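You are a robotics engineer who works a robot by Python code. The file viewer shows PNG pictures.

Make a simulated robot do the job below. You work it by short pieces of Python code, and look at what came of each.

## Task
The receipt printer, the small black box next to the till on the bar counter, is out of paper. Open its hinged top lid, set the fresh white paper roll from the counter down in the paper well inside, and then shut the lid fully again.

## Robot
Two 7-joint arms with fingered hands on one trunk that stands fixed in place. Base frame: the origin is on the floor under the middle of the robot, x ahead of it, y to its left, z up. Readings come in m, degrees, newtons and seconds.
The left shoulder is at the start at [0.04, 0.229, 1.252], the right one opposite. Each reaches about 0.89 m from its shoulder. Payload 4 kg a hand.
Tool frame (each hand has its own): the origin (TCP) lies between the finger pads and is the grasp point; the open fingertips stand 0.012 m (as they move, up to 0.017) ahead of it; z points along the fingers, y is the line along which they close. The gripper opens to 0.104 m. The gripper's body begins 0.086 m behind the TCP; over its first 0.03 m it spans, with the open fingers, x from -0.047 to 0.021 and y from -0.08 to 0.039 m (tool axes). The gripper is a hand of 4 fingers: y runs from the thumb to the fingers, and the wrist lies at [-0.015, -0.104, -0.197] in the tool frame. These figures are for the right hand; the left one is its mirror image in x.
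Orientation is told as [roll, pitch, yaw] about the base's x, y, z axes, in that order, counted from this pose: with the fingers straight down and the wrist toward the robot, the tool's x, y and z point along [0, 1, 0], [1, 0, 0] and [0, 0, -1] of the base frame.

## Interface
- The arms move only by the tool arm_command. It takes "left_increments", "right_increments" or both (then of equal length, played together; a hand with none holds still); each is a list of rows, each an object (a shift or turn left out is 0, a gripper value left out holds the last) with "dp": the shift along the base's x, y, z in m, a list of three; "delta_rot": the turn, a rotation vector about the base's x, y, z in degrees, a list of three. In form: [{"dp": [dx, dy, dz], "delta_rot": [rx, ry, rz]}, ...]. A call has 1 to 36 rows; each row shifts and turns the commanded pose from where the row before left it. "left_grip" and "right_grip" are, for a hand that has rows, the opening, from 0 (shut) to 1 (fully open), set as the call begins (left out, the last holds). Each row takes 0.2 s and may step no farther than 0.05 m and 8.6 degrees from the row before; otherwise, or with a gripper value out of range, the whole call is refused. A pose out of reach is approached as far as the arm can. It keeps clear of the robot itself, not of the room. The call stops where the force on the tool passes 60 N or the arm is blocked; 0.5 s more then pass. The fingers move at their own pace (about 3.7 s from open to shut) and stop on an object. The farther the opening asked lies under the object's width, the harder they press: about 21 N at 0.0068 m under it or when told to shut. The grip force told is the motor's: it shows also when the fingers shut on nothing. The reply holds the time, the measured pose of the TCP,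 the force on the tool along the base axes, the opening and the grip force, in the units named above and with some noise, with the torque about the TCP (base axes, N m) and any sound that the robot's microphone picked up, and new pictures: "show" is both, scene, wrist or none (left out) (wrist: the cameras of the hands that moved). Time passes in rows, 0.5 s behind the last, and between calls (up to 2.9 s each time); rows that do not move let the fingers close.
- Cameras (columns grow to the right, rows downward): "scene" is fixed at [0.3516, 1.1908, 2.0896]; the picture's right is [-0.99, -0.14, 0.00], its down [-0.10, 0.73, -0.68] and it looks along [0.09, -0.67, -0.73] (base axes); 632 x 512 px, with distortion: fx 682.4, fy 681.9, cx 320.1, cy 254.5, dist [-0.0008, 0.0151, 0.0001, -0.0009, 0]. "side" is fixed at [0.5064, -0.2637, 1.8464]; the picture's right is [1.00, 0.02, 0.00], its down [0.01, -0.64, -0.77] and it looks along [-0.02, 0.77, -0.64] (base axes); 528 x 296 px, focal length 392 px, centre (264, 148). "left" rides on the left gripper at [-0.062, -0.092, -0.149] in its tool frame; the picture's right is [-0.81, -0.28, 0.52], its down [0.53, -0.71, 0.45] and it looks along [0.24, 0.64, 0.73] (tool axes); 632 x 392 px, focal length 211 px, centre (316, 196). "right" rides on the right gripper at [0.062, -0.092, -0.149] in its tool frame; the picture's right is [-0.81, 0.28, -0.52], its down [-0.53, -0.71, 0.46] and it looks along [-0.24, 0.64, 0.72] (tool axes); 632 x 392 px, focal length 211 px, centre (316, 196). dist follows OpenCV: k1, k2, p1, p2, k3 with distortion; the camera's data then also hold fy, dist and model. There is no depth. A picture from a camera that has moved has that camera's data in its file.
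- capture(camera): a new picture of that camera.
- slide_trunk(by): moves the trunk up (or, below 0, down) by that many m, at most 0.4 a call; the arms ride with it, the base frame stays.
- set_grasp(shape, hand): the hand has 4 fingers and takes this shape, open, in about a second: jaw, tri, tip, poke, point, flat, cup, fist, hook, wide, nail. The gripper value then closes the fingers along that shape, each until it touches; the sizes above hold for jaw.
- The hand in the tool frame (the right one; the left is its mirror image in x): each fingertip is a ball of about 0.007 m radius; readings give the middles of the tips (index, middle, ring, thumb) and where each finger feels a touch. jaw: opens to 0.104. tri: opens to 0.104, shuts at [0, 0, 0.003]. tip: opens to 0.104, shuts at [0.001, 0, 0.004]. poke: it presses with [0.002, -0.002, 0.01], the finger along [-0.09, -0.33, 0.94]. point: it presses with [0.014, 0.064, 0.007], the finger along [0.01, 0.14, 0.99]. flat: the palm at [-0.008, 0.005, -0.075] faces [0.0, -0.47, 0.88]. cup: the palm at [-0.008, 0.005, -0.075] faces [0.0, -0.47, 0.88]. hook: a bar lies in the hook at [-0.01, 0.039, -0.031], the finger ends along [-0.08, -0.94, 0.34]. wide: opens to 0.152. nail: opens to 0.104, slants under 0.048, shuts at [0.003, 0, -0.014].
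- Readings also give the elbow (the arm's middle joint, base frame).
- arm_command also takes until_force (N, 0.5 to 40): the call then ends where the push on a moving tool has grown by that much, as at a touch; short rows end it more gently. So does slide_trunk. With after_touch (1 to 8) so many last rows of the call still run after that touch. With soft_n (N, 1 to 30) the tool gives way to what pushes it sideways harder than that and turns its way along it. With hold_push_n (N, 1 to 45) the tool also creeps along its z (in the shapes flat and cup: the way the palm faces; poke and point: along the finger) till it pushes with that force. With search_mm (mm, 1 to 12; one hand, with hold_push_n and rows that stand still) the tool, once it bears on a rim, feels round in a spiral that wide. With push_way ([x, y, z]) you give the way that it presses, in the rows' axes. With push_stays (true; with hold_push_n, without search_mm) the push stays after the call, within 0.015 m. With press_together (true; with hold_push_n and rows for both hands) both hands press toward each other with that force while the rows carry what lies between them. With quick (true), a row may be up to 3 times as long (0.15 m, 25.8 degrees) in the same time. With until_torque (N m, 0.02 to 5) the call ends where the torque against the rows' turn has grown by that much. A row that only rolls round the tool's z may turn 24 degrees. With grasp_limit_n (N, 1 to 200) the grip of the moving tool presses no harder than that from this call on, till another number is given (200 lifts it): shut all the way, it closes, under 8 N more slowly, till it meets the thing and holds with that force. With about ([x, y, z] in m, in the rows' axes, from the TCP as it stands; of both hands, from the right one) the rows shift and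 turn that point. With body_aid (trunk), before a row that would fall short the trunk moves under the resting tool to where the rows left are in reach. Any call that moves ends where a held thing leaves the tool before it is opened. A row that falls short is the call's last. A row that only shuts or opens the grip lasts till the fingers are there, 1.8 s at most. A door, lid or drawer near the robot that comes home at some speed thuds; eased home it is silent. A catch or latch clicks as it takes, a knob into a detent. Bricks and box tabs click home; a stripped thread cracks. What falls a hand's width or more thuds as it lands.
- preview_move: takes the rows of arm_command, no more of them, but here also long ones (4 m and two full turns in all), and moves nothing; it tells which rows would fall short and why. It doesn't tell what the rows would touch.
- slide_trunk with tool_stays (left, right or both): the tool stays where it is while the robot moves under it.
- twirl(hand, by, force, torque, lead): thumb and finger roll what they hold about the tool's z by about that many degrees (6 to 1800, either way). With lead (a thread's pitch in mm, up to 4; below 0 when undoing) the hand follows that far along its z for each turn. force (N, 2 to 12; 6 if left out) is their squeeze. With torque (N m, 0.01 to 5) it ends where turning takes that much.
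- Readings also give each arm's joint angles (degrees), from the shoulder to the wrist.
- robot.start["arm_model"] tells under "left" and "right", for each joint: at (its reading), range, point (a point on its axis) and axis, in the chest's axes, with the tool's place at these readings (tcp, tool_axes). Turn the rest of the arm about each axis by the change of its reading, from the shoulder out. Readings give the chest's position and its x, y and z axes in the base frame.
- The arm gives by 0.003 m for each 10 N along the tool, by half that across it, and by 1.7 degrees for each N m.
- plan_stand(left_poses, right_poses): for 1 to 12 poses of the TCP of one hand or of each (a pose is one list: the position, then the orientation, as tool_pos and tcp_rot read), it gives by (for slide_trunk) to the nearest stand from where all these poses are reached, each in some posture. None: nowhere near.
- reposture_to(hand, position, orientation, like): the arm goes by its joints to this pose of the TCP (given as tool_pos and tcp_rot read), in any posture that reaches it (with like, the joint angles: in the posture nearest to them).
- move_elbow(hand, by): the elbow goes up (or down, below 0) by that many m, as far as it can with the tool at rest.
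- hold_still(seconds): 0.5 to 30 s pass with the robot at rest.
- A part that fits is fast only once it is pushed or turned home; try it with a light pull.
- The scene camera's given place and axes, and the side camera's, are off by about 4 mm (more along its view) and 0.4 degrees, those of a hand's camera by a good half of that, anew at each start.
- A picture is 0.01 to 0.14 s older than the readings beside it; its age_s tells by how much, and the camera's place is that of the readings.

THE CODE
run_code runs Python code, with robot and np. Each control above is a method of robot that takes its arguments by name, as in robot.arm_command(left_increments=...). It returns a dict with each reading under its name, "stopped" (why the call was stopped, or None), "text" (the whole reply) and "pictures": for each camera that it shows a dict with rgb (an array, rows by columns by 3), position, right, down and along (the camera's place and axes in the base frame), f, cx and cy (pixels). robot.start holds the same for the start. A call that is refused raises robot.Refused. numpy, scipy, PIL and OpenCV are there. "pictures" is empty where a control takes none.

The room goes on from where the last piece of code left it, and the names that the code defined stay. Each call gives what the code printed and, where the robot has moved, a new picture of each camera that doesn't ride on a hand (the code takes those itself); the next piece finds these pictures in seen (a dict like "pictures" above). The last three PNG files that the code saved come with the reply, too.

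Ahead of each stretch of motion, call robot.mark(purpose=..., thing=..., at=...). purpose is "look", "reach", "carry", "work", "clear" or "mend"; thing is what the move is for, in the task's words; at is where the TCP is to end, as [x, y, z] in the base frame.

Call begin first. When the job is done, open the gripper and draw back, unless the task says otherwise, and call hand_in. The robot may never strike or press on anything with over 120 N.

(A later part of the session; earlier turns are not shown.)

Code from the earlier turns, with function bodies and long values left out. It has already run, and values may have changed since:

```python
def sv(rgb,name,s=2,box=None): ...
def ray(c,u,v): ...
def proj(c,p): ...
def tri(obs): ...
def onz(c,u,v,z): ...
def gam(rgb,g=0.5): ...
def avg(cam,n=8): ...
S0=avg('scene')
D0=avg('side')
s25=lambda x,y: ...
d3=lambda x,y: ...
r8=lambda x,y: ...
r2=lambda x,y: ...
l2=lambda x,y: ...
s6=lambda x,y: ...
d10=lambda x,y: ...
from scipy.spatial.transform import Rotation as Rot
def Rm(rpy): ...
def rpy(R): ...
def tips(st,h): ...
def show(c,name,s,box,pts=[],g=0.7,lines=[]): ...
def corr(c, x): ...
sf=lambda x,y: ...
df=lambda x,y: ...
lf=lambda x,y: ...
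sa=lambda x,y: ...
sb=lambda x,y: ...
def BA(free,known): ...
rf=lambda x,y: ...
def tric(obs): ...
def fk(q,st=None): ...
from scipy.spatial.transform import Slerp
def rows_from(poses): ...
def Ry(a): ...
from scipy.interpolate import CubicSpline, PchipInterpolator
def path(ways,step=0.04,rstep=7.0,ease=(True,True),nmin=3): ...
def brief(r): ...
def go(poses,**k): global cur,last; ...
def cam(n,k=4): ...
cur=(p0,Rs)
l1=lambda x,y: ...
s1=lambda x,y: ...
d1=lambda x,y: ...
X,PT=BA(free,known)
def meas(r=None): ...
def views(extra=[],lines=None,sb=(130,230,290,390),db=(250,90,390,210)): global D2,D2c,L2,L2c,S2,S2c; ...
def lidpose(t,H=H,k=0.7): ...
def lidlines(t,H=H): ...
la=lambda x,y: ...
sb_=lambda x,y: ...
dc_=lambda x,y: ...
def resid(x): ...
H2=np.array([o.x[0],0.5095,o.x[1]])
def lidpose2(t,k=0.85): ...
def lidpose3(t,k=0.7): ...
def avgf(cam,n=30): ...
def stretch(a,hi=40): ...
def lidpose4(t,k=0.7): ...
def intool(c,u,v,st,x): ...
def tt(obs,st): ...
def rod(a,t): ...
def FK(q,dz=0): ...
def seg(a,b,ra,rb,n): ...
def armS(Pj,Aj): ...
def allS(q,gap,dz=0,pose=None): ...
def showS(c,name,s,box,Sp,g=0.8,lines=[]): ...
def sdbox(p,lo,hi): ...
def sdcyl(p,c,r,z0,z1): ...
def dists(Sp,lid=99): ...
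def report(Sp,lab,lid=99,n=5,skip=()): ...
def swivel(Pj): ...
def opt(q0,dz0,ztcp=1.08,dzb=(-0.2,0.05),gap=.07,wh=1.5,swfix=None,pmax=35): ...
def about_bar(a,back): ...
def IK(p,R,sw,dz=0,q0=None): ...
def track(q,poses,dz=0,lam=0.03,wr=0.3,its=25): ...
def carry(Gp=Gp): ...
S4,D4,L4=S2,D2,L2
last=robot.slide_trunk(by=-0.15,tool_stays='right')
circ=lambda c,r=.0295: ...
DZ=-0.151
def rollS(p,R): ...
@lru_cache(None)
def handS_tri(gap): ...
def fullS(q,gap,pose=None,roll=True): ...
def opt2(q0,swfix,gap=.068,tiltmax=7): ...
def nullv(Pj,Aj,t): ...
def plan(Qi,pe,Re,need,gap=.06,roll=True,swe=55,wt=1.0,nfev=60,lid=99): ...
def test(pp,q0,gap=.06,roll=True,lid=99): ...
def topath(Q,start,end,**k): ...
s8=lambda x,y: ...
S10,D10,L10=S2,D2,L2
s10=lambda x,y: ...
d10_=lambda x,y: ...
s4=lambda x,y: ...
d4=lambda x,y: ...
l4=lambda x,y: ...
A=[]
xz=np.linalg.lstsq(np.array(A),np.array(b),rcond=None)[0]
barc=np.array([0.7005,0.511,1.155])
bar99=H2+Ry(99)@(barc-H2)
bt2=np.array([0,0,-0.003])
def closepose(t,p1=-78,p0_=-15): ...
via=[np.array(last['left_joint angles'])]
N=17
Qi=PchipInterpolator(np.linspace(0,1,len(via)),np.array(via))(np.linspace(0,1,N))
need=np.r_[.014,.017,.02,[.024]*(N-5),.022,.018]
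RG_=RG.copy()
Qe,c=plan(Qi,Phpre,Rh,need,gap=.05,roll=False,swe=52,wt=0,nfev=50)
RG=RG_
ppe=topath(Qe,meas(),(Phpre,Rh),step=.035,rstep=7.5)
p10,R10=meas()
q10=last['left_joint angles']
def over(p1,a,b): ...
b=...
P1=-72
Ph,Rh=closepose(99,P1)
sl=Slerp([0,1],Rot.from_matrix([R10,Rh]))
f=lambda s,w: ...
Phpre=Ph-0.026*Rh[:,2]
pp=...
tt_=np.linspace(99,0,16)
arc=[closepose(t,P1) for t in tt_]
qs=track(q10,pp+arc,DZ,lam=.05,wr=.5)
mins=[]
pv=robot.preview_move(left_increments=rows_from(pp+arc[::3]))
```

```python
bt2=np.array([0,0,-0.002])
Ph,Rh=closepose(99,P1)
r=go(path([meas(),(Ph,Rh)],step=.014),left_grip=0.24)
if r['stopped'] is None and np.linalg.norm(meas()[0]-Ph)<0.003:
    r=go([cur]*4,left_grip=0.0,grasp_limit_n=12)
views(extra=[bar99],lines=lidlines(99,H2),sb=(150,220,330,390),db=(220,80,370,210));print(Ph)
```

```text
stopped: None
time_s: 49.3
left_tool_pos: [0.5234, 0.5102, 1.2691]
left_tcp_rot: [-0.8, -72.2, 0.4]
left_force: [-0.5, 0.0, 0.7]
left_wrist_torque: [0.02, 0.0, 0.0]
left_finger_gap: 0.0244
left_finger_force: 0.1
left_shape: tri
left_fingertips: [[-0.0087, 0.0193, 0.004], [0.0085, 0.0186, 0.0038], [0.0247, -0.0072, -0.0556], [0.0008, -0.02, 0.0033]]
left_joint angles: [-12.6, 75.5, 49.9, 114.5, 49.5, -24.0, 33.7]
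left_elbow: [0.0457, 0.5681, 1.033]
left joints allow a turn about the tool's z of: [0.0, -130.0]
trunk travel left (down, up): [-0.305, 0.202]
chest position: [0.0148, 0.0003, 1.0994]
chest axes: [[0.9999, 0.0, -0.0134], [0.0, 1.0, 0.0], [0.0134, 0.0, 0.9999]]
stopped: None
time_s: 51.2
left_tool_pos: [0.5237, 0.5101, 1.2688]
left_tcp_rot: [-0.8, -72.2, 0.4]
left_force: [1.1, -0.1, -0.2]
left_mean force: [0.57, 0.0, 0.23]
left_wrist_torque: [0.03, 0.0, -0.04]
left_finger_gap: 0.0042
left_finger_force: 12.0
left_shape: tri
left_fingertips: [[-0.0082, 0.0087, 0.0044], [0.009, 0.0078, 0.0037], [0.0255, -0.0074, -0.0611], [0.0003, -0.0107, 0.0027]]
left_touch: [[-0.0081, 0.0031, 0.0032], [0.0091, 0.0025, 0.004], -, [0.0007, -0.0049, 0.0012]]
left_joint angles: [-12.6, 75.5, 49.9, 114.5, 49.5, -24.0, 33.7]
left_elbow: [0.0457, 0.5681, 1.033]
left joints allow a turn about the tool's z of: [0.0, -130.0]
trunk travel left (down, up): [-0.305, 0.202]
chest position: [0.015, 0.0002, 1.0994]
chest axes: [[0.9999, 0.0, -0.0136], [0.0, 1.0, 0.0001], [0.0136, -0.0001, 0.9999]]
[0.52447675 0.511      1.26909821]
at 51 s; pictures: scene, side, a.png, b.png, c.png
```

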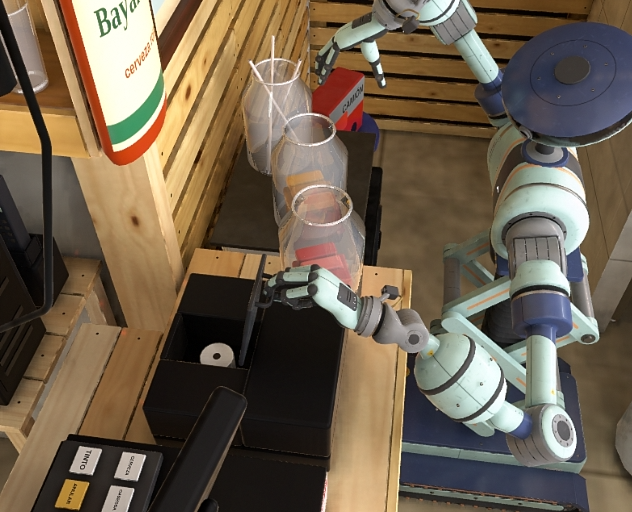

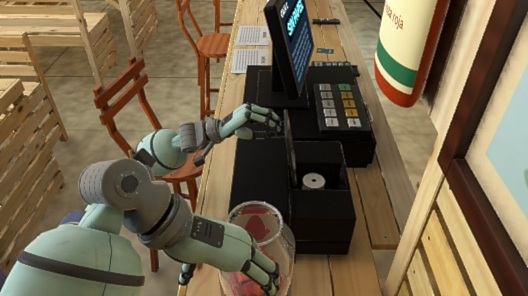

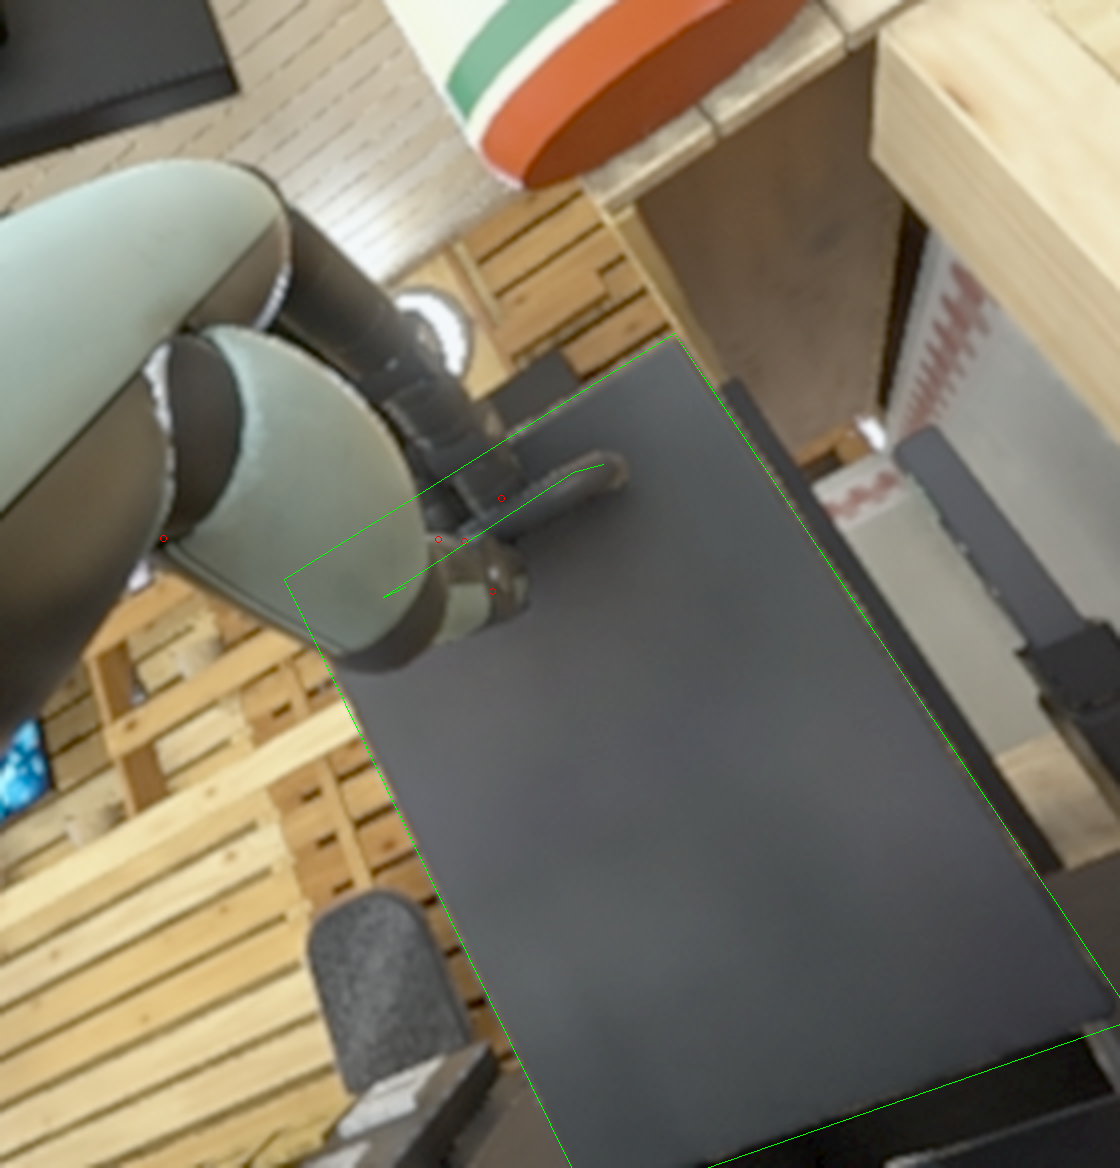

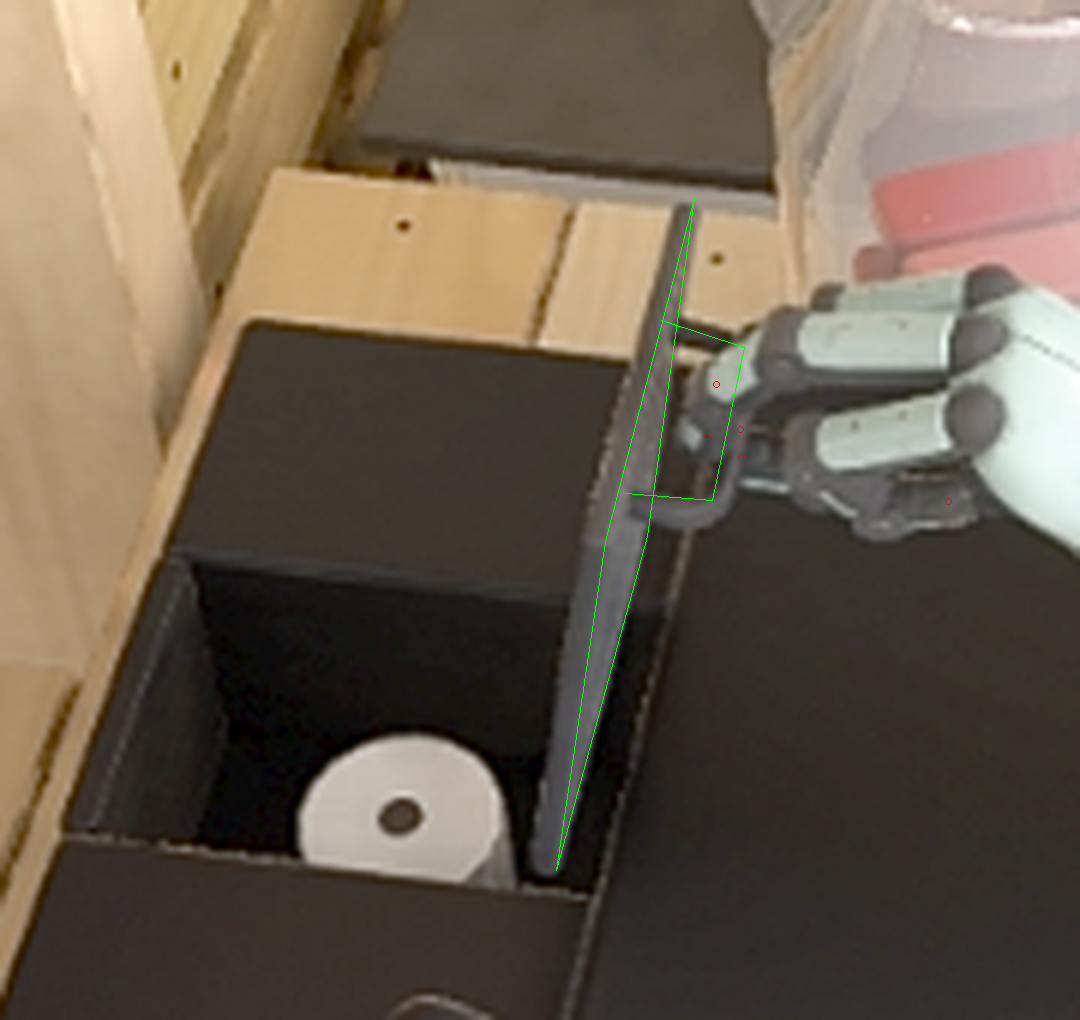

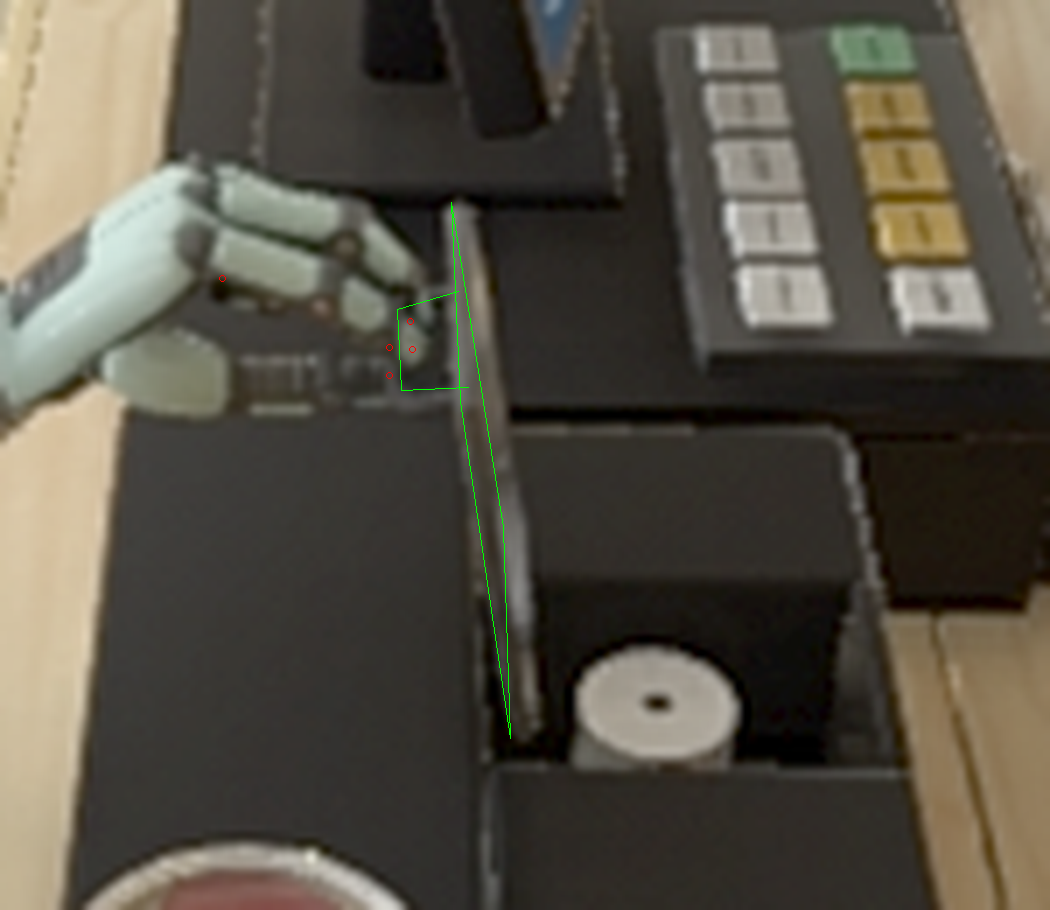

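```python
pc,Rc=meas();bt3=np.array([0,-0.001,0.0003]);bc=pc+Rc@bt3
def cp(t):
    R=Ry((t-99)*60/99)@Rc
    return (H2+Ry(t-99)@(bc-H2)-R@bt3,R)
tsc=[99,97.5,94.5,90,84,78,72,66,60,54,48,42,36,30,24,19,14.5,11,9]
pv=robot.preview_move(left_increments=rows_from([cp(t) for t in tsc+[4,0,-4]]));print(pv['text'],cp(0)[0])
if 'every row is in reach' in pv['text']:
    robot.mark(purpose='work',thing='printer lid',at=cp(0)[0].tolist())
    r=go([cp(t) for t in tsc]);print(cp(9)[0])
    if r['stopped'] is None and np.linalg.norm(r['left_force'])<8:
        r=go([cp(t) for t in np.arange(9,-4,-1.5)],until_force=5)
    views(lines=lidlines(0,H2),sb=(130,230,290,390),db=(250,90,390,210))
```

```text
every row is in reach
left fingertips at the last pose, as now bent (base frame): [[0.709, 0.502, 1.141], [0.709, 0.519, 1.141], [0.683, 0.536, 1.203], [0.691, 0.51, 1.139]] [0.69930516 0.5101     1.15471947]
stopped: None
time_s: 55.3
left_tool_pos: [0.6953, 0.5091, 1.1758]
left_tcp_rot: [-0.4, -17.5, 0.1]
left_force: [-0.4, 0.2, 0.0]
left_wrist_torque: [-0.02, -0.02, 0.05]
left_finger_gap: 0.0037
left_finger_force: 12.4
left_shape: tri
left_fingertips: [[-0.0088, 0.0074, 0.0042], [0.009, 0.0078, 0.0037], [0.025, -0.0058, -0.067], [-0.0005, -0.0085, 0.0022]]
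left_touch: [[-0.0094, 0.0027, -0.0001], [0.0087, 0.0029, 0.0009], -, [0.0, -0.003, 0.0002]]
left_joint angles: [-43.4, 128.9, 48.3, 55.9, 117.5, -47.9, -3.7]
left_elbow: [0.2155, 0.4815, 1.2569]
left joints allow a turn about the tool's z of: [20.0, -70.0]
trunk travel left (down, up): [-0.305, 0.202]
chest position: [0.0149, 0.0001, 1.0987]
chest axes: [[0.9999, 0.0, -0.0135], [0.0, 1.0, 0.0002], [0.0135, -0.0002, 0.9999]]
[0.69479012 0.5101     1.17583486]
stopped: None
time_s: 57.4
left_tool_pos: [0.701, 0.5094, 1.1473]
left_tcp_rot: [-0.6, -10.0, -0.3]
left_force: [0.7, 0.3, -0.2]
left_wrist_torque: [-0.05, -0.02, -0.02]
left_finger_gap: 0.002
left_finger_force: 12.3
left_shape: tri
left_fingertips: [[-0.009, 0.0065, 0.0039], [0.0089, 0.0063, 0.0028], [0.0249, -0.004, -0.0662], [-0.0005, -0.0066, 0.0016]]
left_touch: [[-0.0092, 0.0046, -0.0034], [0.0096, 0.0026, -0.0009], -, [0.0005, -0.003, -0.0025]]
left_joint angles: [-49.6, 133.4, 50.1, 46.4, 122.0, -55.2, -8.7]
left_elbow: [0.2485, 0.4631, 1.2509]
left joints allow a turn about the tool's z of: [10.0, -60.0]
trunk travel left (down, up): [-0.305, 0.202]
chest position: [0.0151, 0.0003, 1.0987]
chest axes: [[0.9999, 0.0, -0.0137], [0.0, 1.0, 0.0], [0.0137, 0.0, 0.9999]]
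heard: click
at 57 s; pictures: scene, side, a.png, b.png, c.png
```

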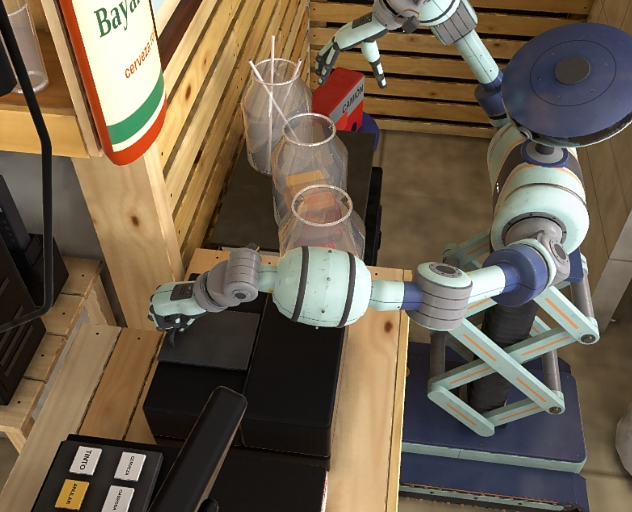

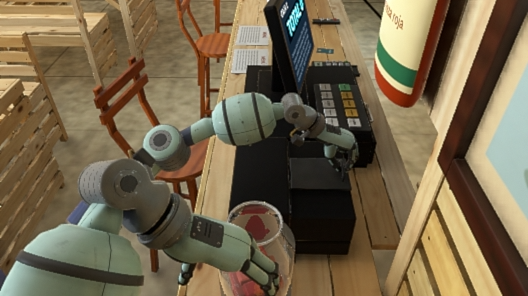

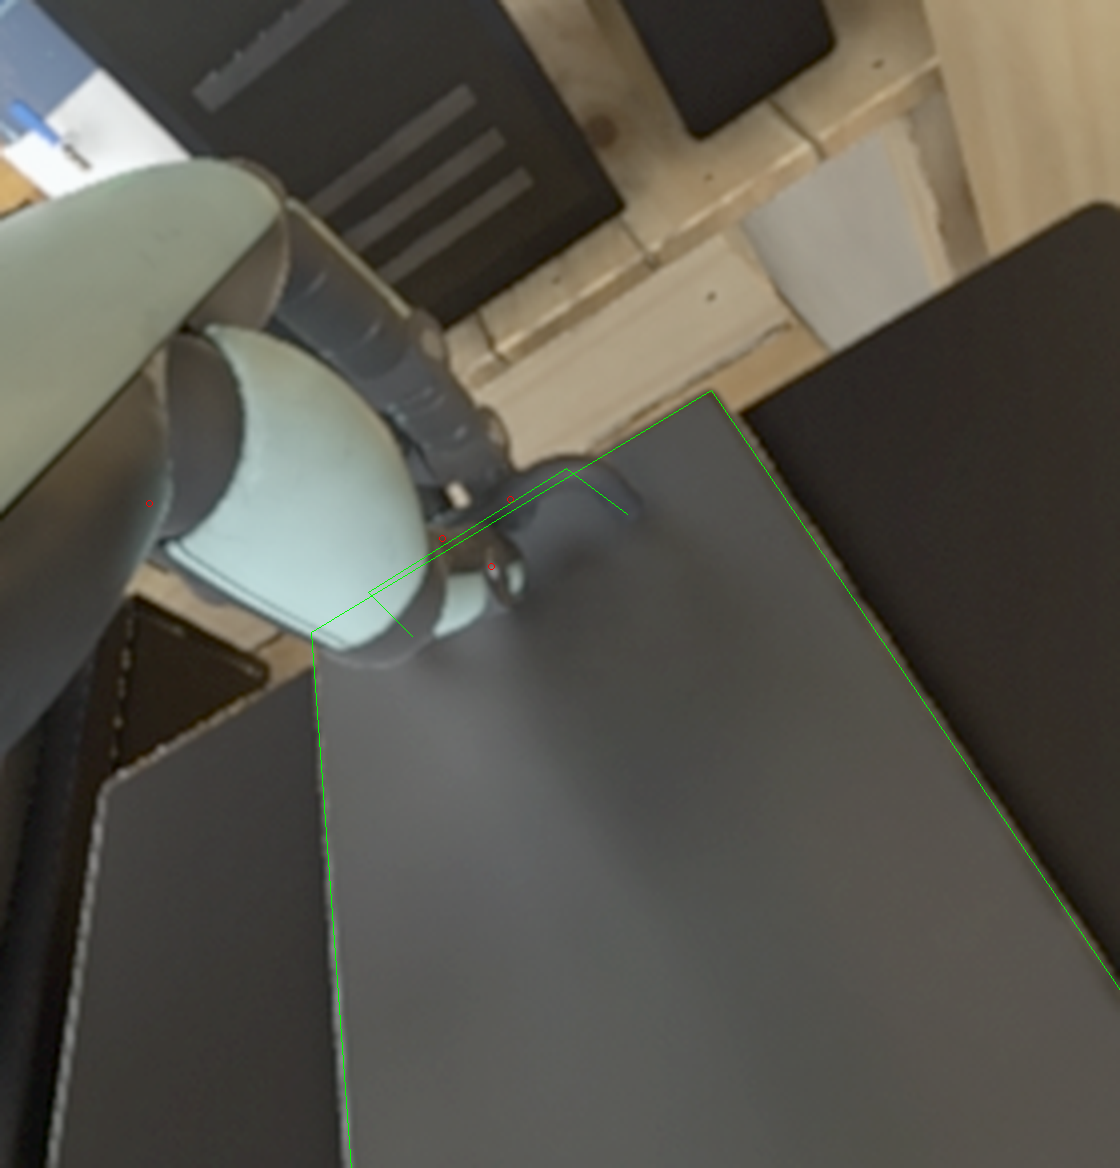

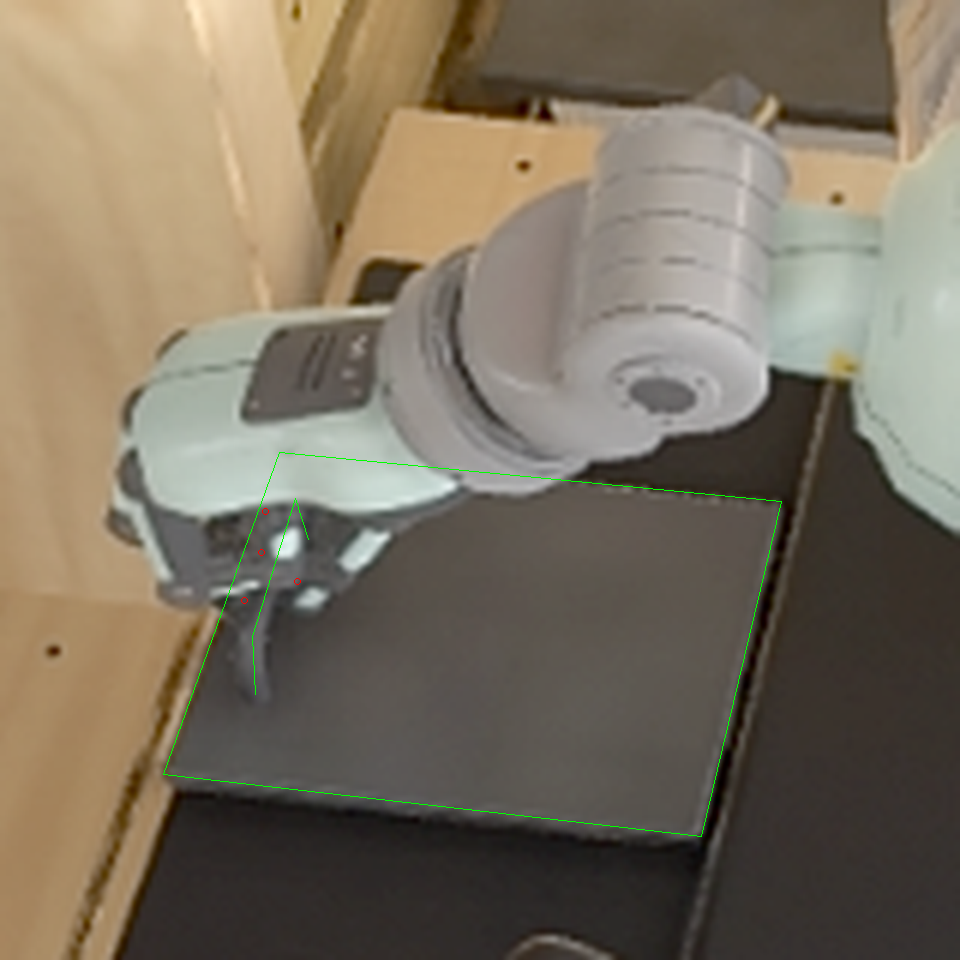

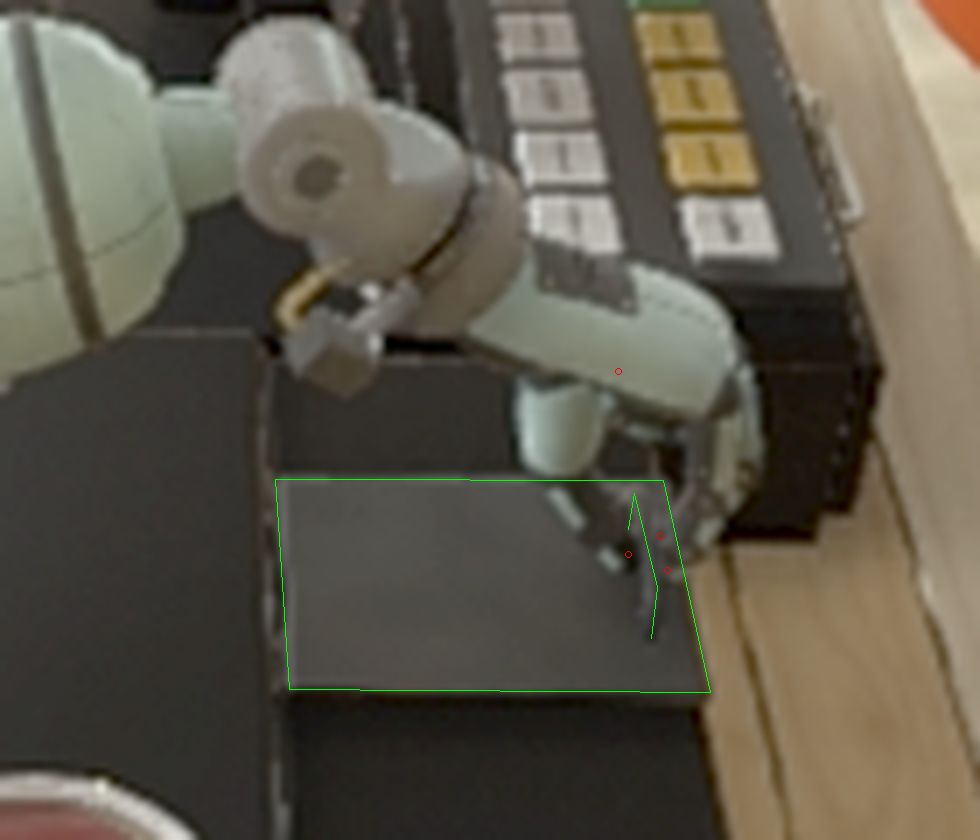

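```python
p,R=meas()
end=(np.array([.56,.49,1.30]),Rm([0,-18,0]))
away=path([(p,R),(p+[-.007,0,.035],Ry(2)@R),end],step=.035)
robot.mark(purpose='clear',thing='printer lid handle',at=end[0].tolist())
r=go([(p,R)]*7+away[1:],left_grip=0.8)
S11,S11c=cam('scene',8);D11,D11c=cam('side',8)
a=np.hstack([gam(S0['rgb'],.55)[280:400,140:280],gam(S11['rgb'],.55)[280:400,140:280]]);sv(a,'a.png',5)
a=np.hstack([gam(D0['rgb'],.55)[140:210,275:365],gam(D11['rgb'],.55)[140:210,275:365]]);sv(a,'b.png',8)
sv(np.clip(np.abs(S11['rgb'].astype(float)-S0['rgb'])*4,0,255).astype(np.uint8),'c.png',2)
```

```text
stopped: None
time_s: 63.4
left_tool_pos: [0.5597, 0.4905, 1.2993]
left_tcp_rot: [0.3, -18.3, 0.4]
left_force: [0.8, -0.2, 0.5]
left_wrist_torque: [0.02, 0.0, 0.0]
left_finger_gap: 0.0846
left_finger_force: 0.1
left_shape: tri
left_fingertips: [[-0.0093, 0.049, 0.0037], [0.0088, 0.0488, 0.0047], [0.0249, -0.0072, -0.056], [0.0003, -0.0493, 0.0027]]
left_joint angles: [-15.5, 121.5, 44.8, 73.8, 108.2, -65.4, 7.6]
left_elbow: [0.1147, 0.5108, 1.2851]
left joints allow a turn about the tool's z of: [50.0, -100.0]
trunk travel left (down, up): [-0.305, 0.202]
chest position: [0.0148, 0.0004, 1.0987]
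chest axes: [[0.9999, 0.0, -0.0134], [0.0, 1.0, -0.0001], [0.0134, 0.0001, 0.9999]]
at 63 s; pictures: scene, side, a.png, b.png, c.png
```

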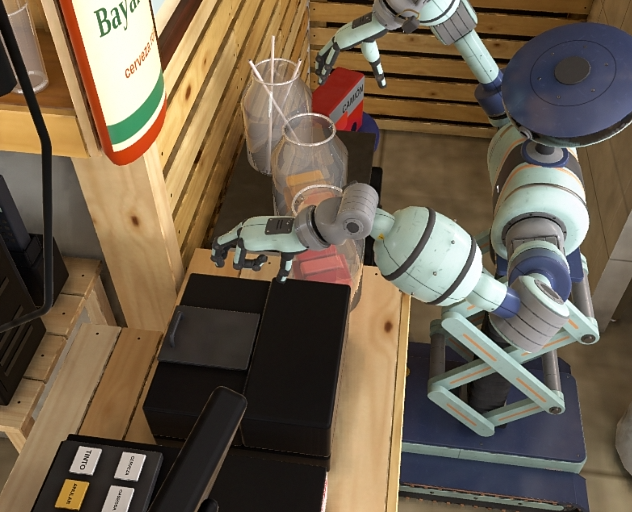

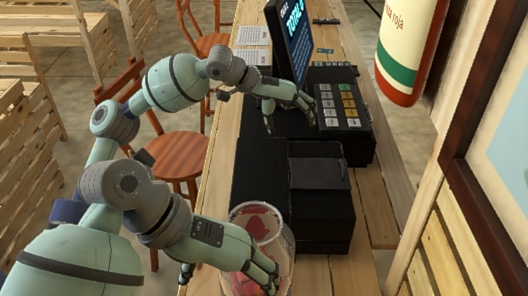

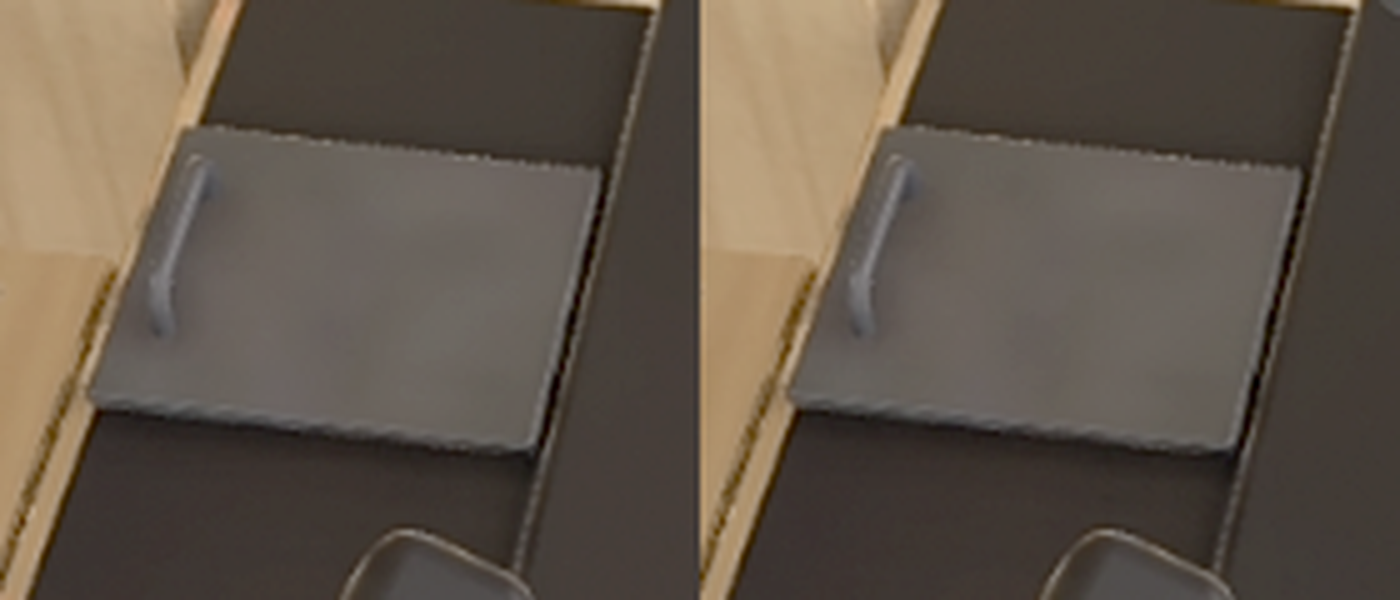

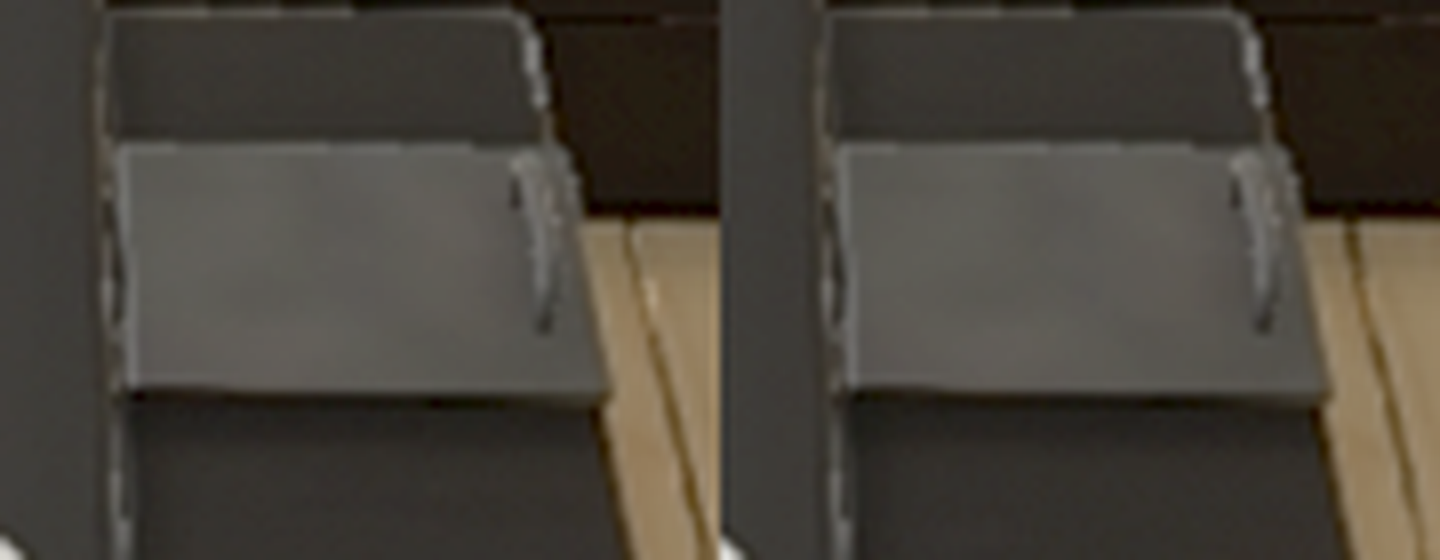

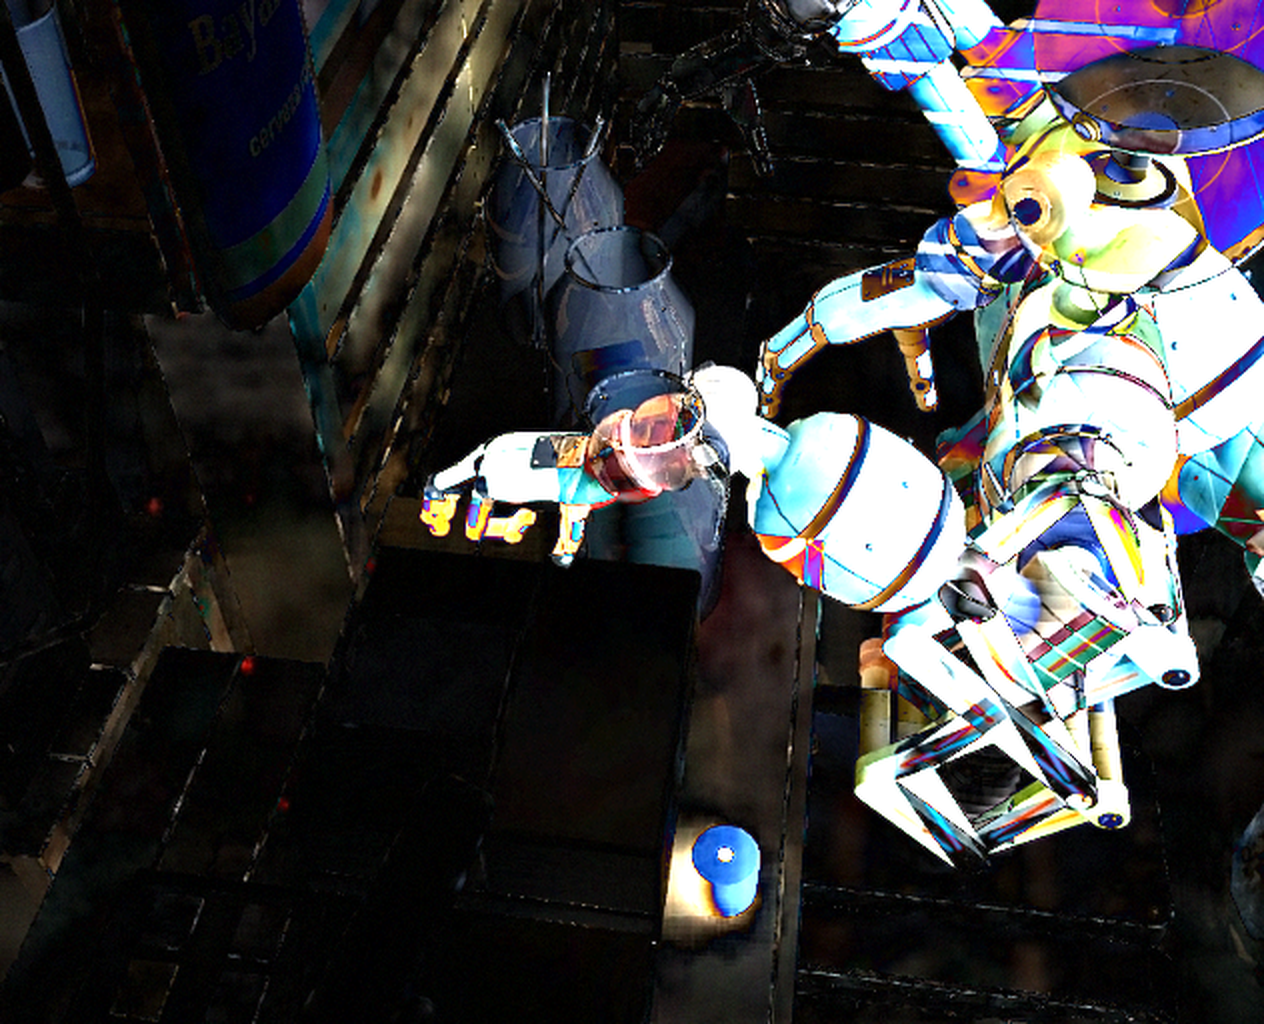

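Request:
hand_in()

```text
Handed in.
```

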